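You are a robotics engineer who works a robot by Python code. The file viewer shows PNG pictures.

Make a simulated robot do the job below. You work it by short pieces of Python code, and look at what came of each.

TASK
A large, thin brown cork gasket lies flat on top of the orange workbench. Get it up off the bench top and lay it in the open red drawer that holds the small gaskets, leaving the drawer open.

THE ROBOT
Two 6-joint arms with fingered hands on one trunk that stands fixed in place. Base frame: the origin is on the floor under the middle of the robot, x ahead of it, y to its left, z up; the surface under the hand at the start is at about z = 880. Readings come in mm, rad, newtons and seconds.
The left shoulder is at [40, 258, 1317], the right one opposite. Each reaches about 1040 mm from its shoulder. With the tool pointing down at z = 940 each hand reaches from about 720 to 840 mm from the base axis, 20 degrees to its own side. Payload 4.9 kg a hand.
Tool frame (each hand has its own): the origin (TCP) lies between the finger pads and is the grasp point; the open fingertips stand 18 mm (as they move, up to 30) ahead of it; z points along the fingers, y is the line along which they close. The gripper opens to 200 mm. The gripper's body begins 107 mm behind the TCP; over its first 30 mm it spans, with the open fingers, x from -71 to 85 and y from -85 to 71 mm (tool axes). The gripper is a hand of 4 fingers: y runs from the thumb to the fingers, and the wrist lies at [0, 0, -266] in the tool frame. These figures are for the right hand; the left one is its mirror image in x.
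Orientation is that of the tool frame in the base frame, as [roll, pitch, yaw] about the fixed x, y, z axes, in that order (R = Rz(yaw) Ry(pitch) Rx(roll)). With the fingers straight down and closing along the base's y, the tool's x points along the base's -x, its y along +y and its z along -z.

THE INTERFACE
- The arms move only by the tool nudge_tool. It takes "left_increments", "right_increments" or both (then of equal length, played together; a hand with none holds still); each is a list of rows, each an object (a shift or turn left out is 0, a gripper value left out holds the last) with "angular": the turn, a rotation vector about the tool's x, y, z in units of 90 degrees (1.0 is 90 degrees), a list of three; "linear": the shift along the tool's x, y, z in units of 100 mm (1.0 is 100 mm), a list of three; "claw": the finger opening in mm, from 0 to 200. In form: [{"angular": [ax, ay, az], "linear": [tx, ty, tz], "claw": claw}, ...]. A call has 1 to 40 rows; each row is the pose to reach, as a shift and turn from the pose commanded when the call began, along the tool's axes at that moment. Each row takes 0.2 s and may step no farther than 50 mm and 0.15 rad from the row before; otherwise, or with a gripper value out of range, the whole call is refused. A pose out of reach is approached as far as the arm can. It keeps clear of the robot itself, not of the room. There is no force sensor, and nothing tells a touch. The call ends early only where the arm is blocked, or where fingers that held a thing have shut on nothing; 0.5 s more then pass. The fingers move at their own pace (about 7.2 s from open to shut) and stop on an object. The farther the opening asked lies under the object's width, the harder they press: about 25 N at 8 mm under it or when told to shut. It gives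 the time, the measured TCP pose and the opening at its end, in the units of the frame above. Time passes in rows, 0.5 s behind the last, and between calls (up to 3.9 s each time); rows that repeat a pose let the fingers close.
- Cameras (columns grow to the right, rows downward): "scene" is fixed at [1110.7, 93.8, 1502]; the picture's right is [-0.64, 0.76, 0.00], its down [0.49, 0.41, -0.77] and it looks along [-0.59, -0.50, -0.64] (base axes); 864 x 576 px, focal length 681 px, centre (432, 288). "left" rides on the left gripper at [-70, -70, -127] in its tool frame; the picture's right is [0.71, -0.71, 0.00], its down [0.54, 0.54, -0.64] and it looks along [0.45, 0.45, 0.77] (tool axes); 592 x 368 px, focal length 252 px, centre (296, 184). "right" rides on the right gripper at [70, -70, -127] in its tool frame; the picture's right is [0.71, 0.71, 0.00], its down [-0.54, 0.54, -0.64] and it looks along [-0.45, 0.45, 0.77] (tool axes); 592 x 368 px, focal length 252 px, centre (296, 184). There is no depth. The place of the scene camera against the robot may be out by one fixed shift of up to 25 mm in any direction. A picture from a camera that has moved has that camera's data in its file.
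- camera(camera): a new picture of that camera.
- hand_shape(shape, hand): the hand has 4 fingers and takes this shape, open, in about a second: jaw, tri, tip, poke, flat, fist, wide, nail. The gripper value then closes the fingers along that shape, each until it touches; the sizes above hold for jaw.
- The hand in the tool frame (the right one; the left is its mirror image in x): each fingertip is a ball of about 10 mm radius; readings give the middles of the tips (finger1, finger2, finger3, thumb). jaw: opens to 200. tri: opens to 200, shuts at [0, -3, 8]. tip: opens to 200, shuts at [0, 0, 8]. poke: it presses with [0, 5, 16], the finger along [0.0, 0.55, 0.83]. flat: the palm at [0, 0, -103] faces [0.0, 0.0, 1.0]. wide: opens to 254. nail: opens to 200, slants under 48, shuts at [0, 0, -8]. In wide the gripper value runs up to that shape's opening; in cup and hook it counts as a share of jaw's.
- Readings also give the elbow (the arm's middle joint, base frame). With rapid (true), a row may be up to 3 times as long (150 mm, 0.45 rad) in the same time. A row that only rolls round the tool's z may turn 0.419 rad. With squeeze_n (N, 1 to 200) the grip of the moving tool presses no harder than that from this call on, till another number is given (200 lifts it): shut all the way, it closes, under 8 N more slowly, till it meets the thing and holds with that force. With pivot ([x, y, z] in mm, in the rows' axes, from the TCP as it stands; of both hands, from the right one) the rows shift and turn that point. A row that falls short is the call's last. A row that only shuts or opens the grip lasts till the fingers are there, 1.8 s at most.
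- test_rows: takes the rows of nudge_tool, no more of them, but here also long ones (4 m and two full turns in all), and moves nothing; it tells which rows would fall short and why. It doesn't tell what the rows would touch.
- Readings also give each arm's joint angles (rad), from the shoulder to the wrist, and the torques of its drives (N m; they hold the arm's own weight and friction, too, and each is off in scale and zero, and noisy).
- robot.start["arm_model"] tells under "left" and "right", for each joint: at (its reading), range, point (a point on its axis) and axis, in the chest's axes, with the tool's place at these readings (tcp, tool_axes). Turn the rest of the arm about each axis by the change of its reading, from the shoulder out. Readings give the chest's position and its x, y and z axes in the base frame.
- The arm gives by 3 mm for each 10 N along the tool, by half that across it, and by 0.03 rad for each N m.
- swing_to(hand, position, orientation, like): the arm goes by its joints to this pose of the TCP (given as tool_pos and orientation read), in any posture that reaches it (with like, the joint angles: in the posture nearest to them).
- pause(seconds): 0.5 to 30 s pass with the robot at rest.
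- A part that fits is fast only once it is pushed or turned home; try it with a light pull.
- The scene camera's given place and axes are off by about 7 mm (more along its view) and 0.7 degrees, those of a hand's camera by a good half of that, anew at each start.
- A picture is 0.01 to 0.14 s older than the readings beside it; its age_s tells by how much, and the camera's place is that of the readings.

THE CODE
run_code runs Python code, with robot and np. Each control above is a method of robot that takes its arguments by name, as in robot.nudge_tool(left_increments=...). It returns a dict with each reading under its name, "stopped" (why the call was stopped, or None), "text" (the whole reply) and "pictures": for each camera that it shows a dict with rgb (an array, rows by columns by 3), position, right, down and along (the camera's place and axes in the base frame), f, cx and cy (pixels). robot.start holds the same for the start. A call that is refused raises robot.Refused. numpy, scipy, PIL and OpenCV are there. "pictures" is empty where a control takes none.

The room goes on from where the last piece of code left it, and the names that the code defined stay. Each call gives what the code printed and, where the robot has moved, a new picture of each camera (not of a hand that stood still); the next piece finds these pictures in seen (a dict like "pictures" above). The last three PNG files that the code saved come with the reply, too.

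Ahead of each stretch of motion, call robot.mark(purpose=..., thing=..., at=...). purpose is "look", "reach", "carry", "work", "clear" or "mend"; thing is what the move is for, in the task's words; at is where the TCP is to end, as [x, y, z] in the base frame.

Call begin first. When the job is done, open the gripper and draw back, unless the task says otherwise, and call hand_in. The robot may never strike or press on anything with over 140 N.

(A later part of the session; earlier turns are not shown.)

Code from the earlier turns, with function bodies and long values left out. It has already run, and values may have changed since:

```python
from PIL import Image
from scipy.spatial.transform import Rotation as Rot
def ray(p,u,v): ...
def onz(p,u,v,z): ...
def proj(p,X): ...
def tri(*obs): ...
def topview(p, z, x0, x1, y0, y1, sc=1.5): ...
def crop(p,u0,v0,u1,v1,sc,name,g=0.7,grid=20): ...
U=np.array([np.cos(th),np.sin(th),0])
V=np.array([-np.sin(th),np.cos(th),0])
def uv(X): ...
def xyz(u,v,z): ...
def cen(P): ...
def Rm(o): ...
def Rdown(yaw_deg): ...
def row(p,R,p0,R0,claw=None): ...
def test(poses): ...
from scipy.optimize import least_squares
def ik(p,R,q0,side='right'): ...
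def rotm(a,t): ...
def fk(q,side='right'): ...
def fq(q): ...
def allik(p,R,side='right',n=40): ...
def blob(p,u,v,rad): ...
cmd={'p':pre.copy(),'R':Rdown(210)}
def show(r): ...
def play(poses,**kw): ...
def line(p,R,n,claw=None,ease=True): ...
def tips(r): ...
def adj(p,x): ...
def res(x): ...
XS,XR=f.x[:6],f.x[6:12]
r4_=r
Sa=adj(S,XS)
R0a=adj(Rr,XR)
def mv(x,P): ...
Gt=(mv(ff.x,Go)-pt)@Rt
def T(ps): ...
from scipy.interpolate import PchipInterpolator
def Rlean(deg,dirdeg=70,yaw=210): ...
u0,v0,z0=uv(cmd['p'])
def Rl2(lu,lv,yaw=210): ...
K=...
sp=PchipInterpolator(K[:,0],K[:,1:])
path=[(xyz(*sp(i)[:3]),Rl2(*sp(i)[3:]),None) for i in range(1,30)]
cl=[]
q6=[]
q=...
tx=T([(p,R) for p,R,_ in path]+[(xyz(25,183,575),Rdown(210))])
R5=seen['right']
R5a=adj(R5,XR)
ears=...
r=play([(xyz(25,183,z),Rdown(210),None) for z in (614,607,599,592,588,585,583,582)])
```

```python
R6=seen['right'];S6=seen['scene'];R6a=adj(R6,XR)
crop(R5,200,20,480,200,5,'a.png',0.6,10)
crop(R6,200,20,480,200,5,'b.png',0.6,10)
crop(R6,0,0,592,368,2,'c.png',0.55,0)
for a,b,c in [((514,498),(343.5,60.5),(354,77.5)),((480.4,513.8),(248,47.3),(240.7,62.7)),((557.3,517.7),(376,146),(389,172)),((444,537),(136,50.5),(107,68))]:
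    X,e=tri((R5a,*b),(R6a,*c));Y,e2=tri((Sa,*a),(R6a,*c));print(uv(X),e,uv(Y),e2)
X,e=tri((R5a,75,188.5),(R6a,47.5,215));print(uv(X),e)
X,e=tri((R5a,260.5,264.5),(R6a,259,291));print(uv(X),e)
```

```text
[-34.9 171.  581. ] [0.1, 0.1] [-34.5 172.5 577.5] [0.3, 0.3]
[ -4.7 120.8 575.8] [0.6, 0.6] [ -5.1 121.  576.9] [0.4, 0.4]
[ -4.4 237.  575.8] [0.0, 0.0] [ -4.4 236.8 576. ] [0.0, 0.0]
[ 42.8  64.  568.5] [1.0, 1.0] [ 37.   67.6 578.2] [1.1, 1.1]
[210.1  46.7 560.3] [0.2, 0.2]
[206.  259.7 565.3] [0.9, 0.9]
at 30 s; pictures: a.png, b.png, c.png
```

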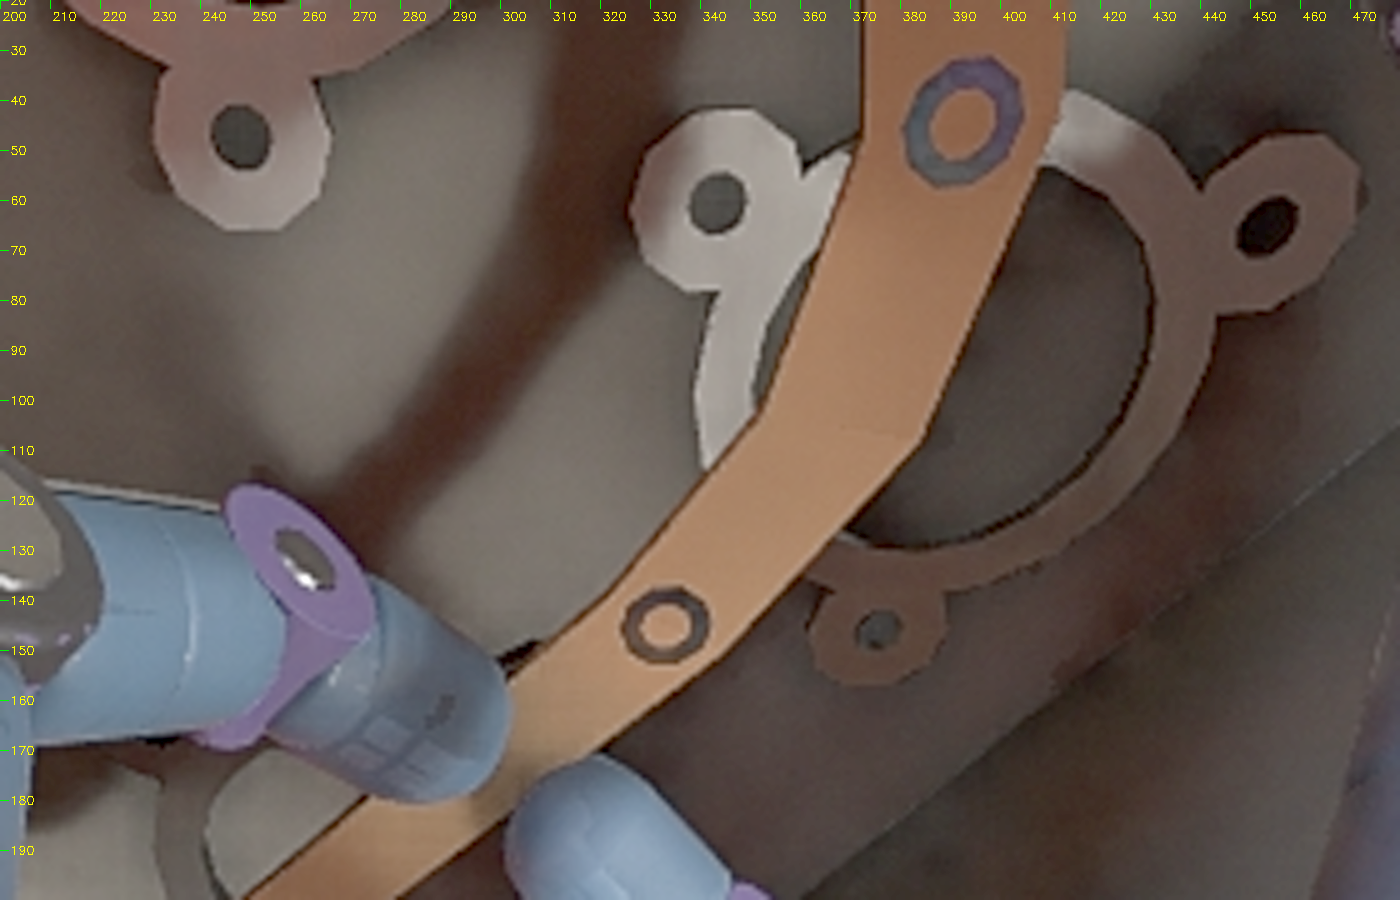

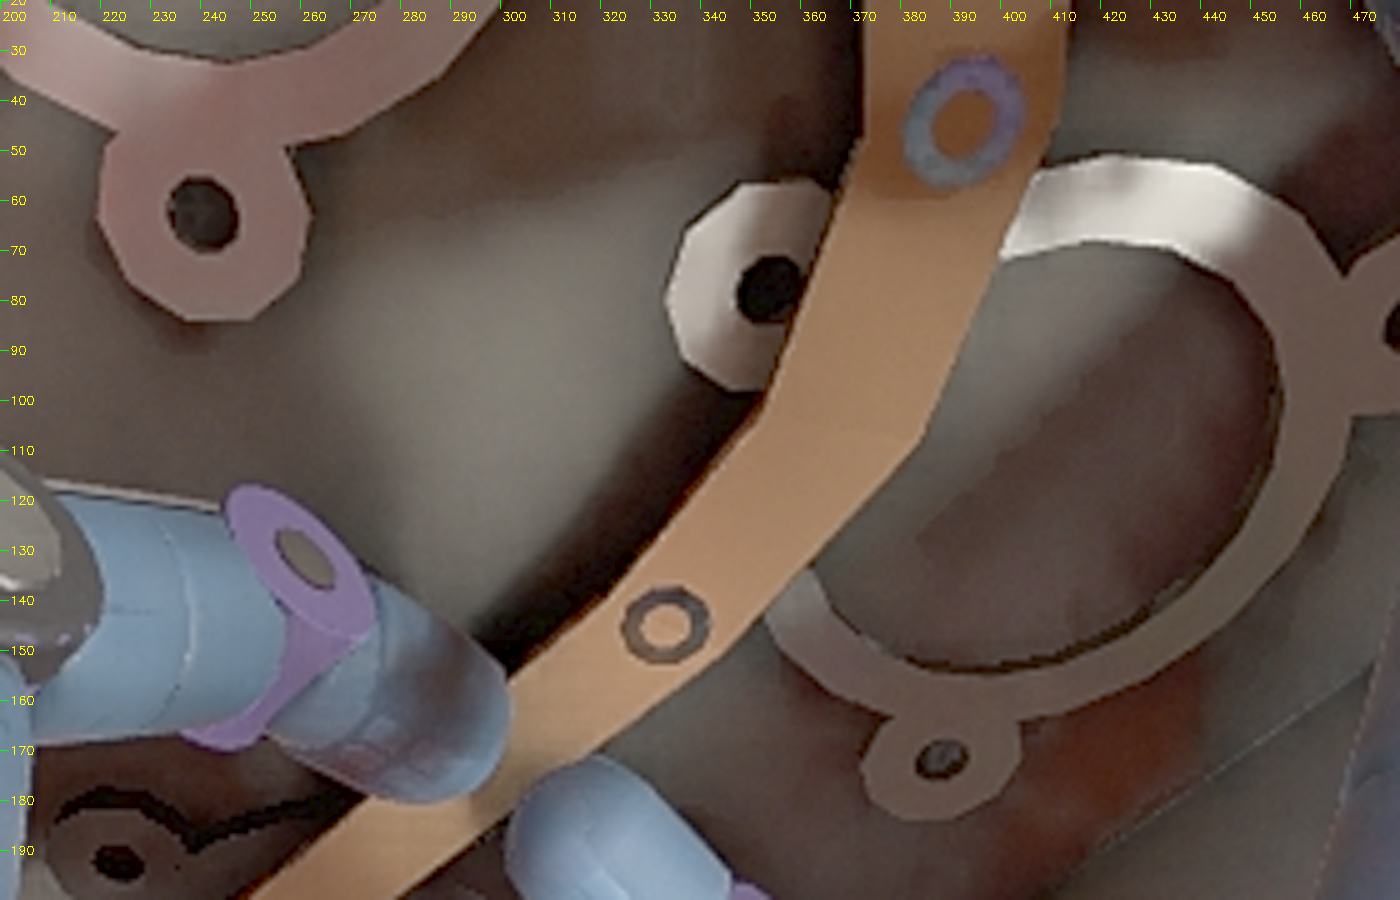

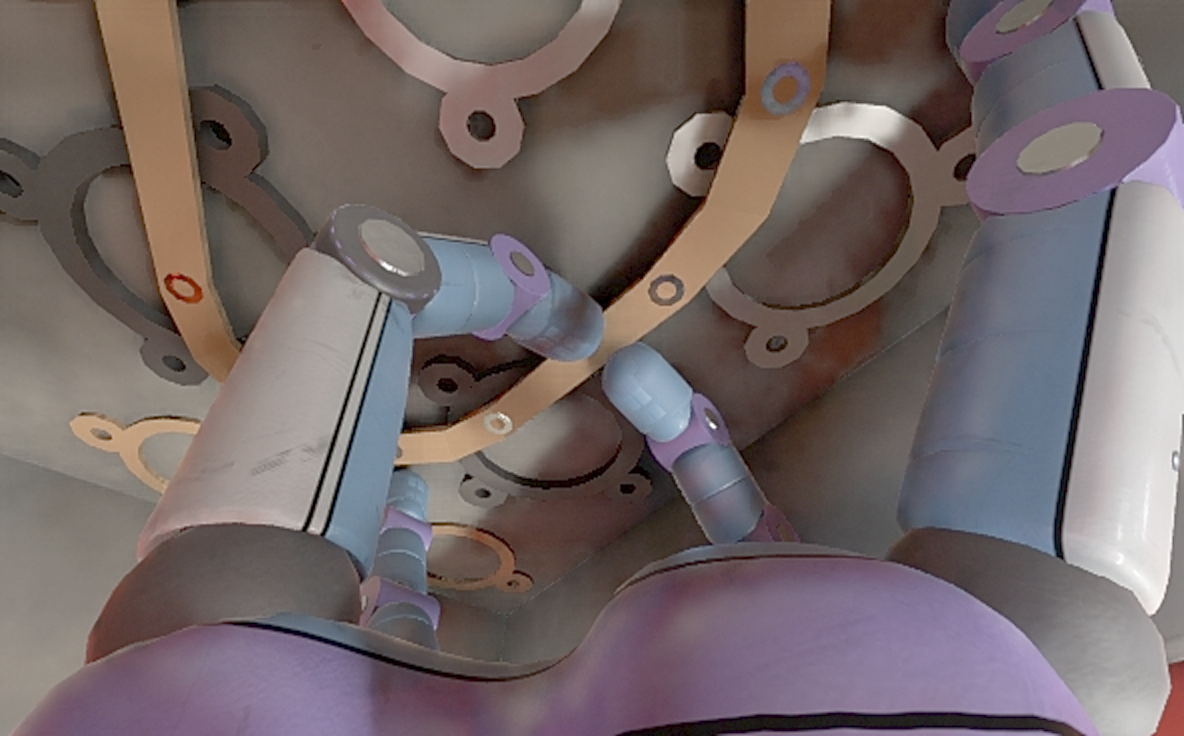

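```python
p5=np.array([(343.6,60.6),(248.3,47.2),(375.6,145.8),(136.5,49.5),(75,188.5),(260.5,264.5),(46,72.5),(311.3,216),(453.4,65.4)])
p6=np.array([(354.5,78),(240.6,62.6),(388.4,171.6),(107.5,67.5),(48,215),(258.5,291),(3,92),(314.3,244.3),(483,84.5)])
def rs(x):
    Rb=adj(R6a,x[1:7]);X=np.array([onz(R5a,*a,x[0]) for a in p5])
    return np.r_[((proj(Rb,X)-p6)/np.array([.4,.3,.3,.8,.8,.8,1.5,.8,1.5])[:,None]).ravel(),x[1:4]/0.6,x[4:7]/0.003]
ff=least_squares(rs,np.r_[572,np.zeros(6)]);print(ff.x[:4],np.sqrt(np.linalg.inv(ff.jac.T@ff.jac)[0,0]),ff.fun)
for a,b in [((402,101.3),0),((422.8,80.5),8),((368.3,133.2),3),((430.3,157.3),5),((429.2,130),7),((370.8,171.8),4)]:
    X,e=tri((R0a,*a),(R6a,*p6[b]));print(uv(X),e)
```

```text
[565.6  -0.2  -0.8  -0.7] 3.601987116456301 [-1.  -0.1  0.5  0.4  0.1 -0.  -0.1 -2.6  0.6  1.7 -0.4  0.9 -0.4 -0.2 -0.3 -0.4  0.7 -0.8 -0.3 -1.3 -1.1  0.3 -0.9 -0.4]
[-33.9 175.2 576.3] [2.0, 2.0]
[-73.9 236.  571.4] [1.1, 1.1]
[ 36.3  69.4 579.8] [0.5, 0.5]
[207.8 261.5 564. ] [0.3, 0.3]
[ 97.5 256.8 564.9] [1.1, 1.1]
[194.8  54.7 572.2] [3.6, 3.6]
at 30 s; pictures: none, as the robot has not moved
```

```python
robot.mark(purpose='carry',thing='large cork gasket',at=xyz(25,183,574).tolist())
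r=play([(xyz(25,183,z),Rdown(210),None) for z in (579,576,574)])
```

```text
stopped None t 30.7
  right_tool_pos [598.8, -162.8, 580.8]
  right_orientation [-3.139, 0.007, -2.615]
  right_width 8.6
  right_fingertips [[124.9, 1.6, 2.2], [-0.6, 14.6, -7.7], [-121.3, 0.1, 3.5], [-0.2, -14.5, -8.3]]
  right_joint angles [0.456, -0.143, 0.0, 0.798, 0.297, -1.487, -1.562]
  right_joint torques [16.66, -3.43, -0.37, 6.44, -0.21, 0.41, -0.18]
at 31 s; pictures: scene
```

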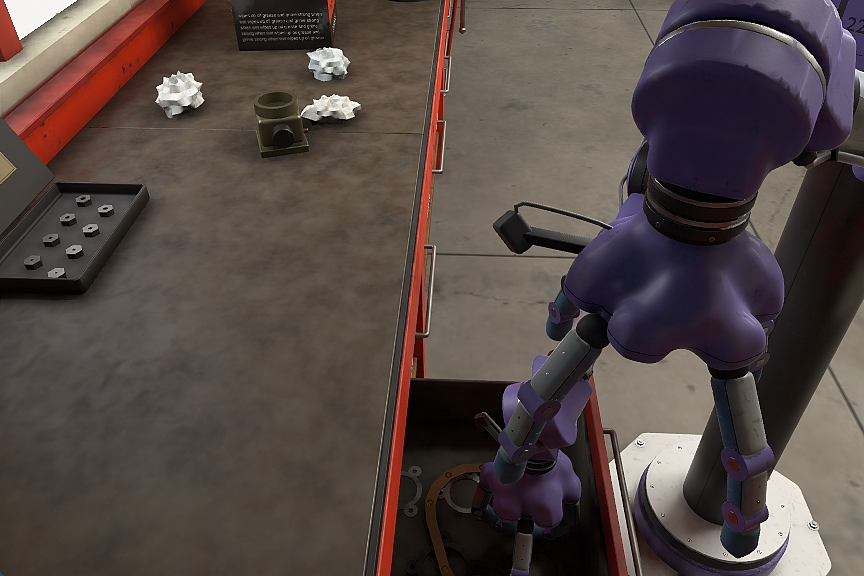

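```python
robot.mark(purpose='clear',thing='large cork gasket',at=cmd['p'].tolist())
r=play([(cmd['p'],cmd['R'],28)])
R7=robot.camera(camera='right')['pictures']['right'];crop(R7,0,0,592,368,2,'a.png',0.55,0)
```

```text
stopped None t 32.1
  right_tool_pos [597.5, -161.9, 576.5]
  right_orientation [3.14, 0.003, -2.617]
  right_width 28.6
  right_fingertips [[147.9, -0.1, -15.1], [0.0, 21.2, -9.8], [-145.9, 0.7, -14.2], [0.3, -23.4, -7.9]]
  right_joint angles [0.461, -0.141, 0.0, 0.775, 0.295, -1.471, -1.564]
  right_joint torques [22.92, -3.86, -0.46, 10.4, -0.11, -0.17, -0.13]
at 32 s; pictures: scene, right, a.png
```

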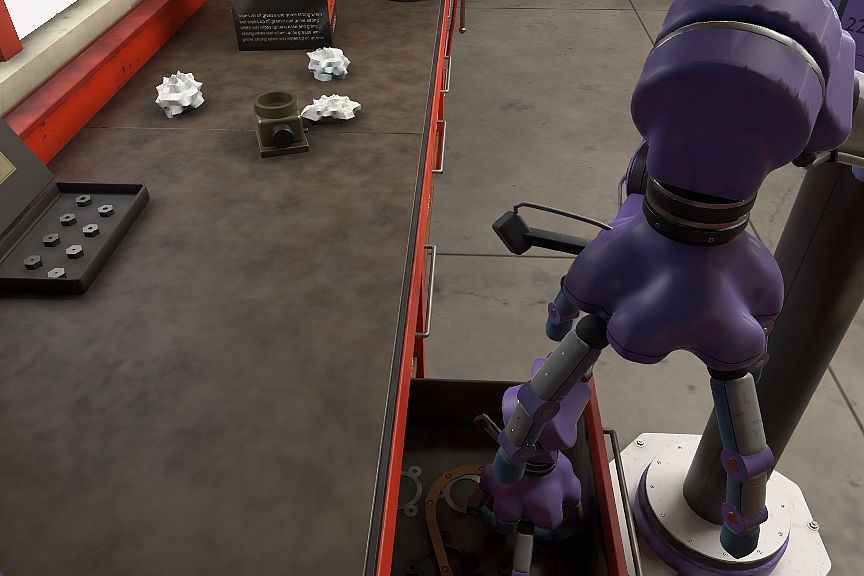

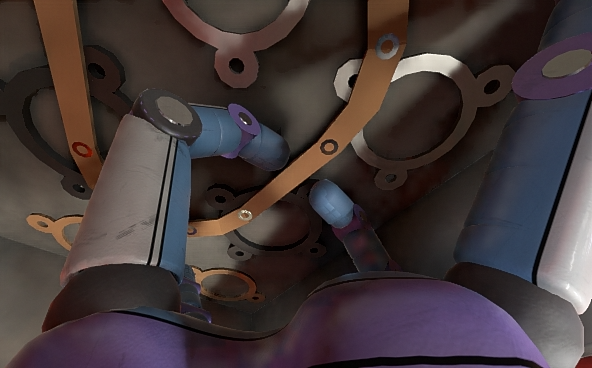

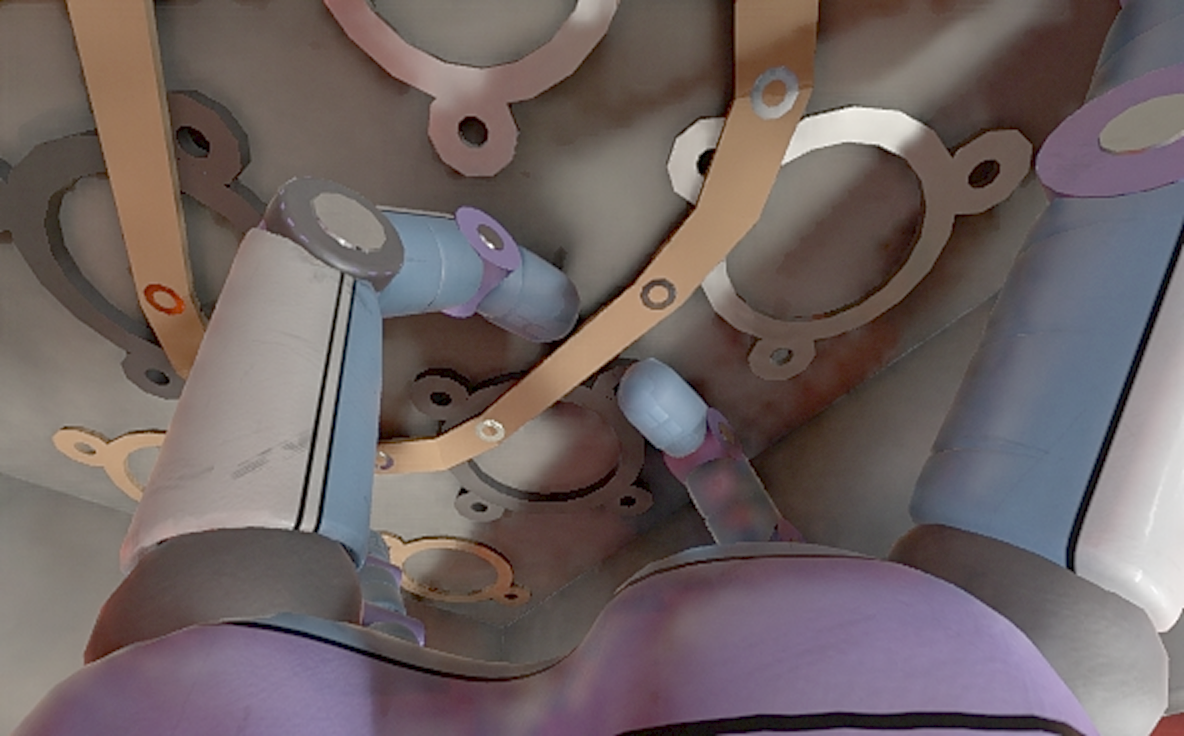

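```python
K=np.array([[0,25,183,574],[1,25,183,582],[3,25,183,615],[6,24,175,700],[9,21,162,790],[11,20,158,825],[12,20,158,830]])
sp=PchipInterpolator(K[:,0],K[:,1:])
path=[(xyz(*sp(i)),Rdown(210),28 if i<8 else 60) for i in range(1,13)]
tx=T([(p,R) for p,R,_ in path]);print(tx)
if 'fall short' not in tx:
    robot.mark(purpose='clear',thing='large cork gasket',at=path[-1][0].tolist())
    r=play(path,squeeze_n=200)
    S8=robot.camera(camera='scene')['pictures']['scene'];crop(S8,350,340,660,576,4,'a.png',0.55)
    L8=robot.camera(camera='left')['pictures']['left'];crop(L8,240,0,592,140,4,'b.png',0.5)
    R8=robot.camera(camera='right')['pictures']['right'];crop(R8,0,0,592,368,2,'c.png',0.55,0)
```

```text
every row is in reach
stopped None t 35.9
  right_tool_pos [609.1, -183.8, 831.4]
  right_orientation [-3.139, 0.001, -2.615]
  right_width 59.9
  right_fingertips [[145.7, -0.1, -13.6], [-0.8, 39.7, 0.3], [-146.1, -0.4, -12.5], [0.0, -40.7, -0.4]]
  right_joint angles [0.429, -0.166, 0.0, 1.477, 0.787, -2.452, -1.131]
  right_joint torques [26.61, -5.03, -0.37, 12.66, 0.12, -0.12, -0.06]
at 36 s; pictures: scene, right, a.png, b.png, c.png
```

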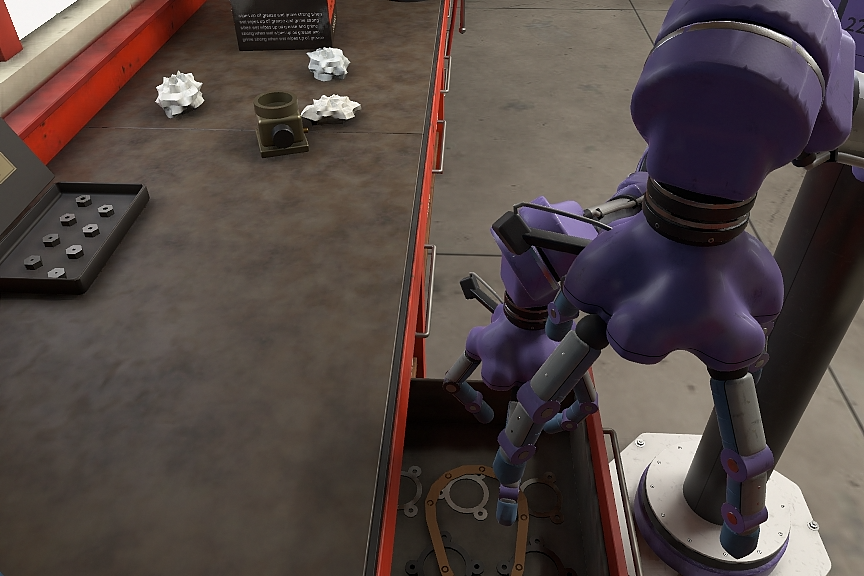

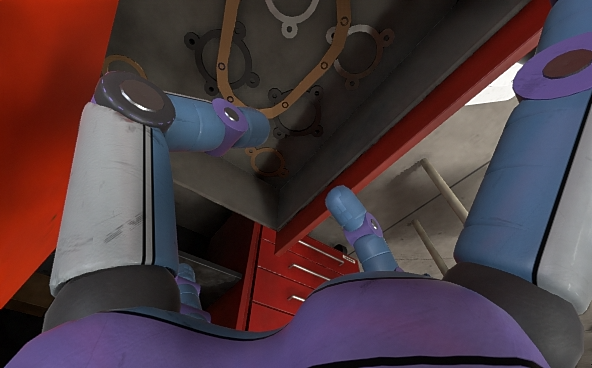

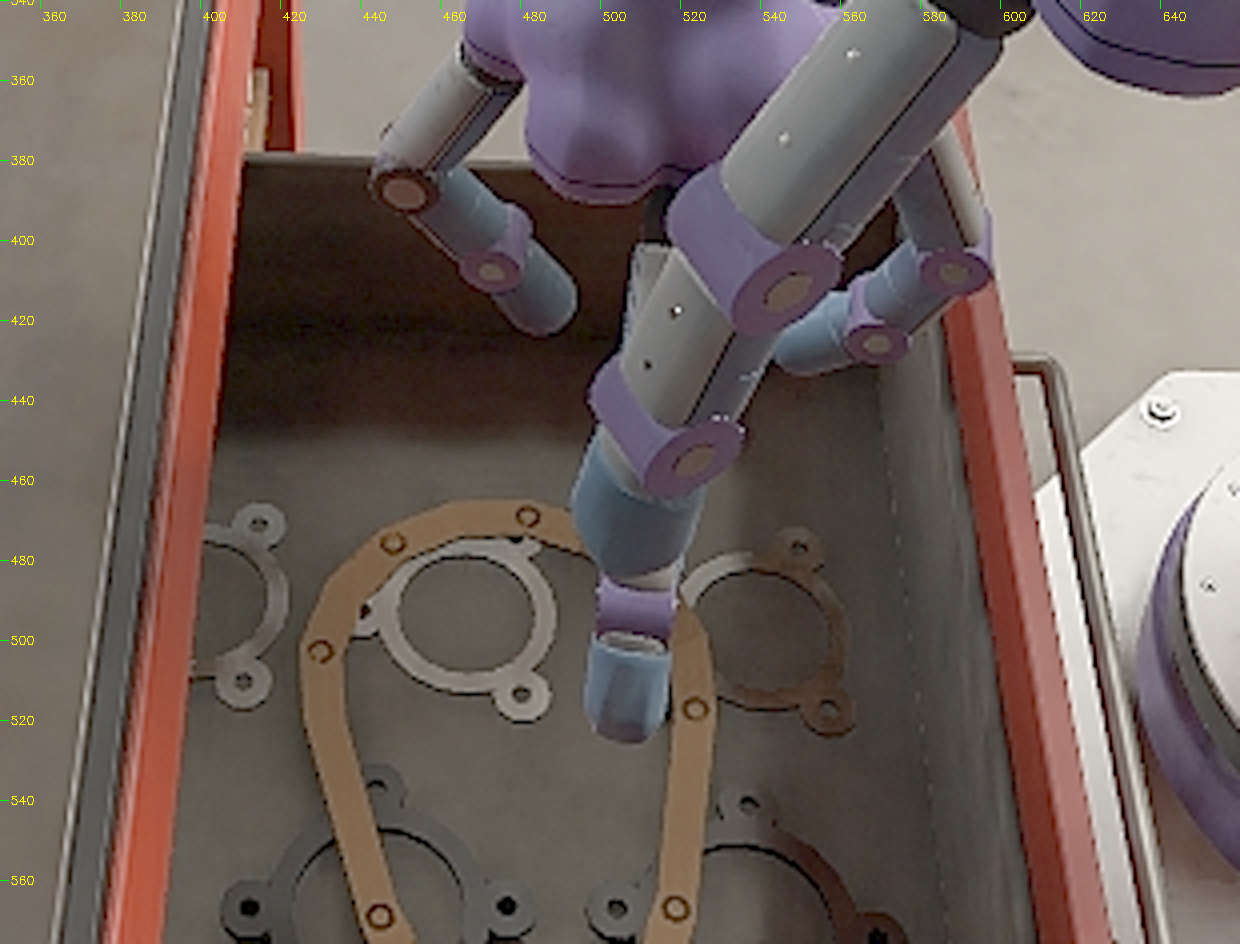

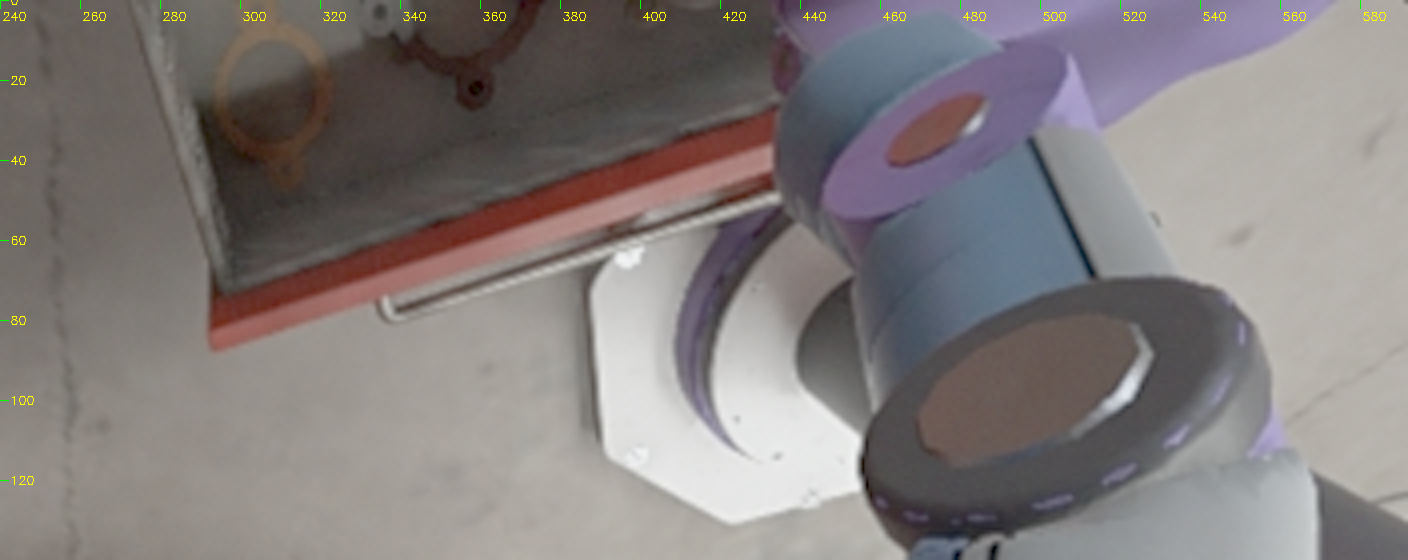

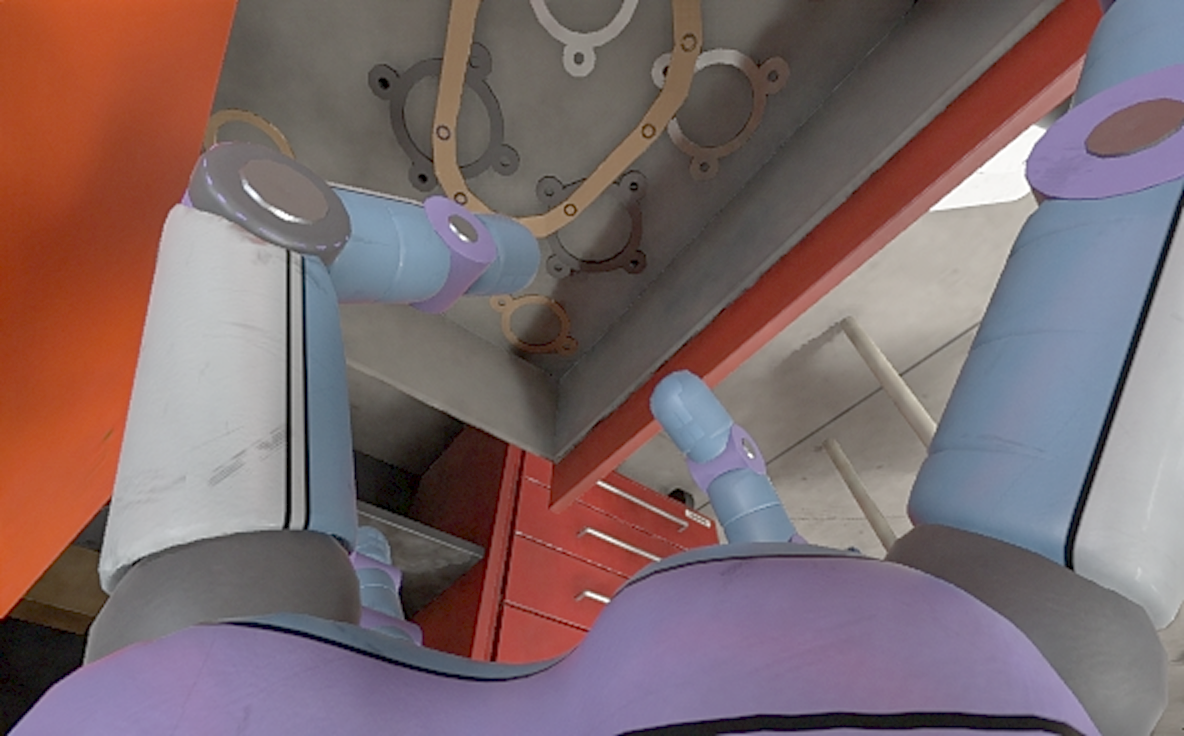

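Request:
hand_in()

```text
Handed in.
```

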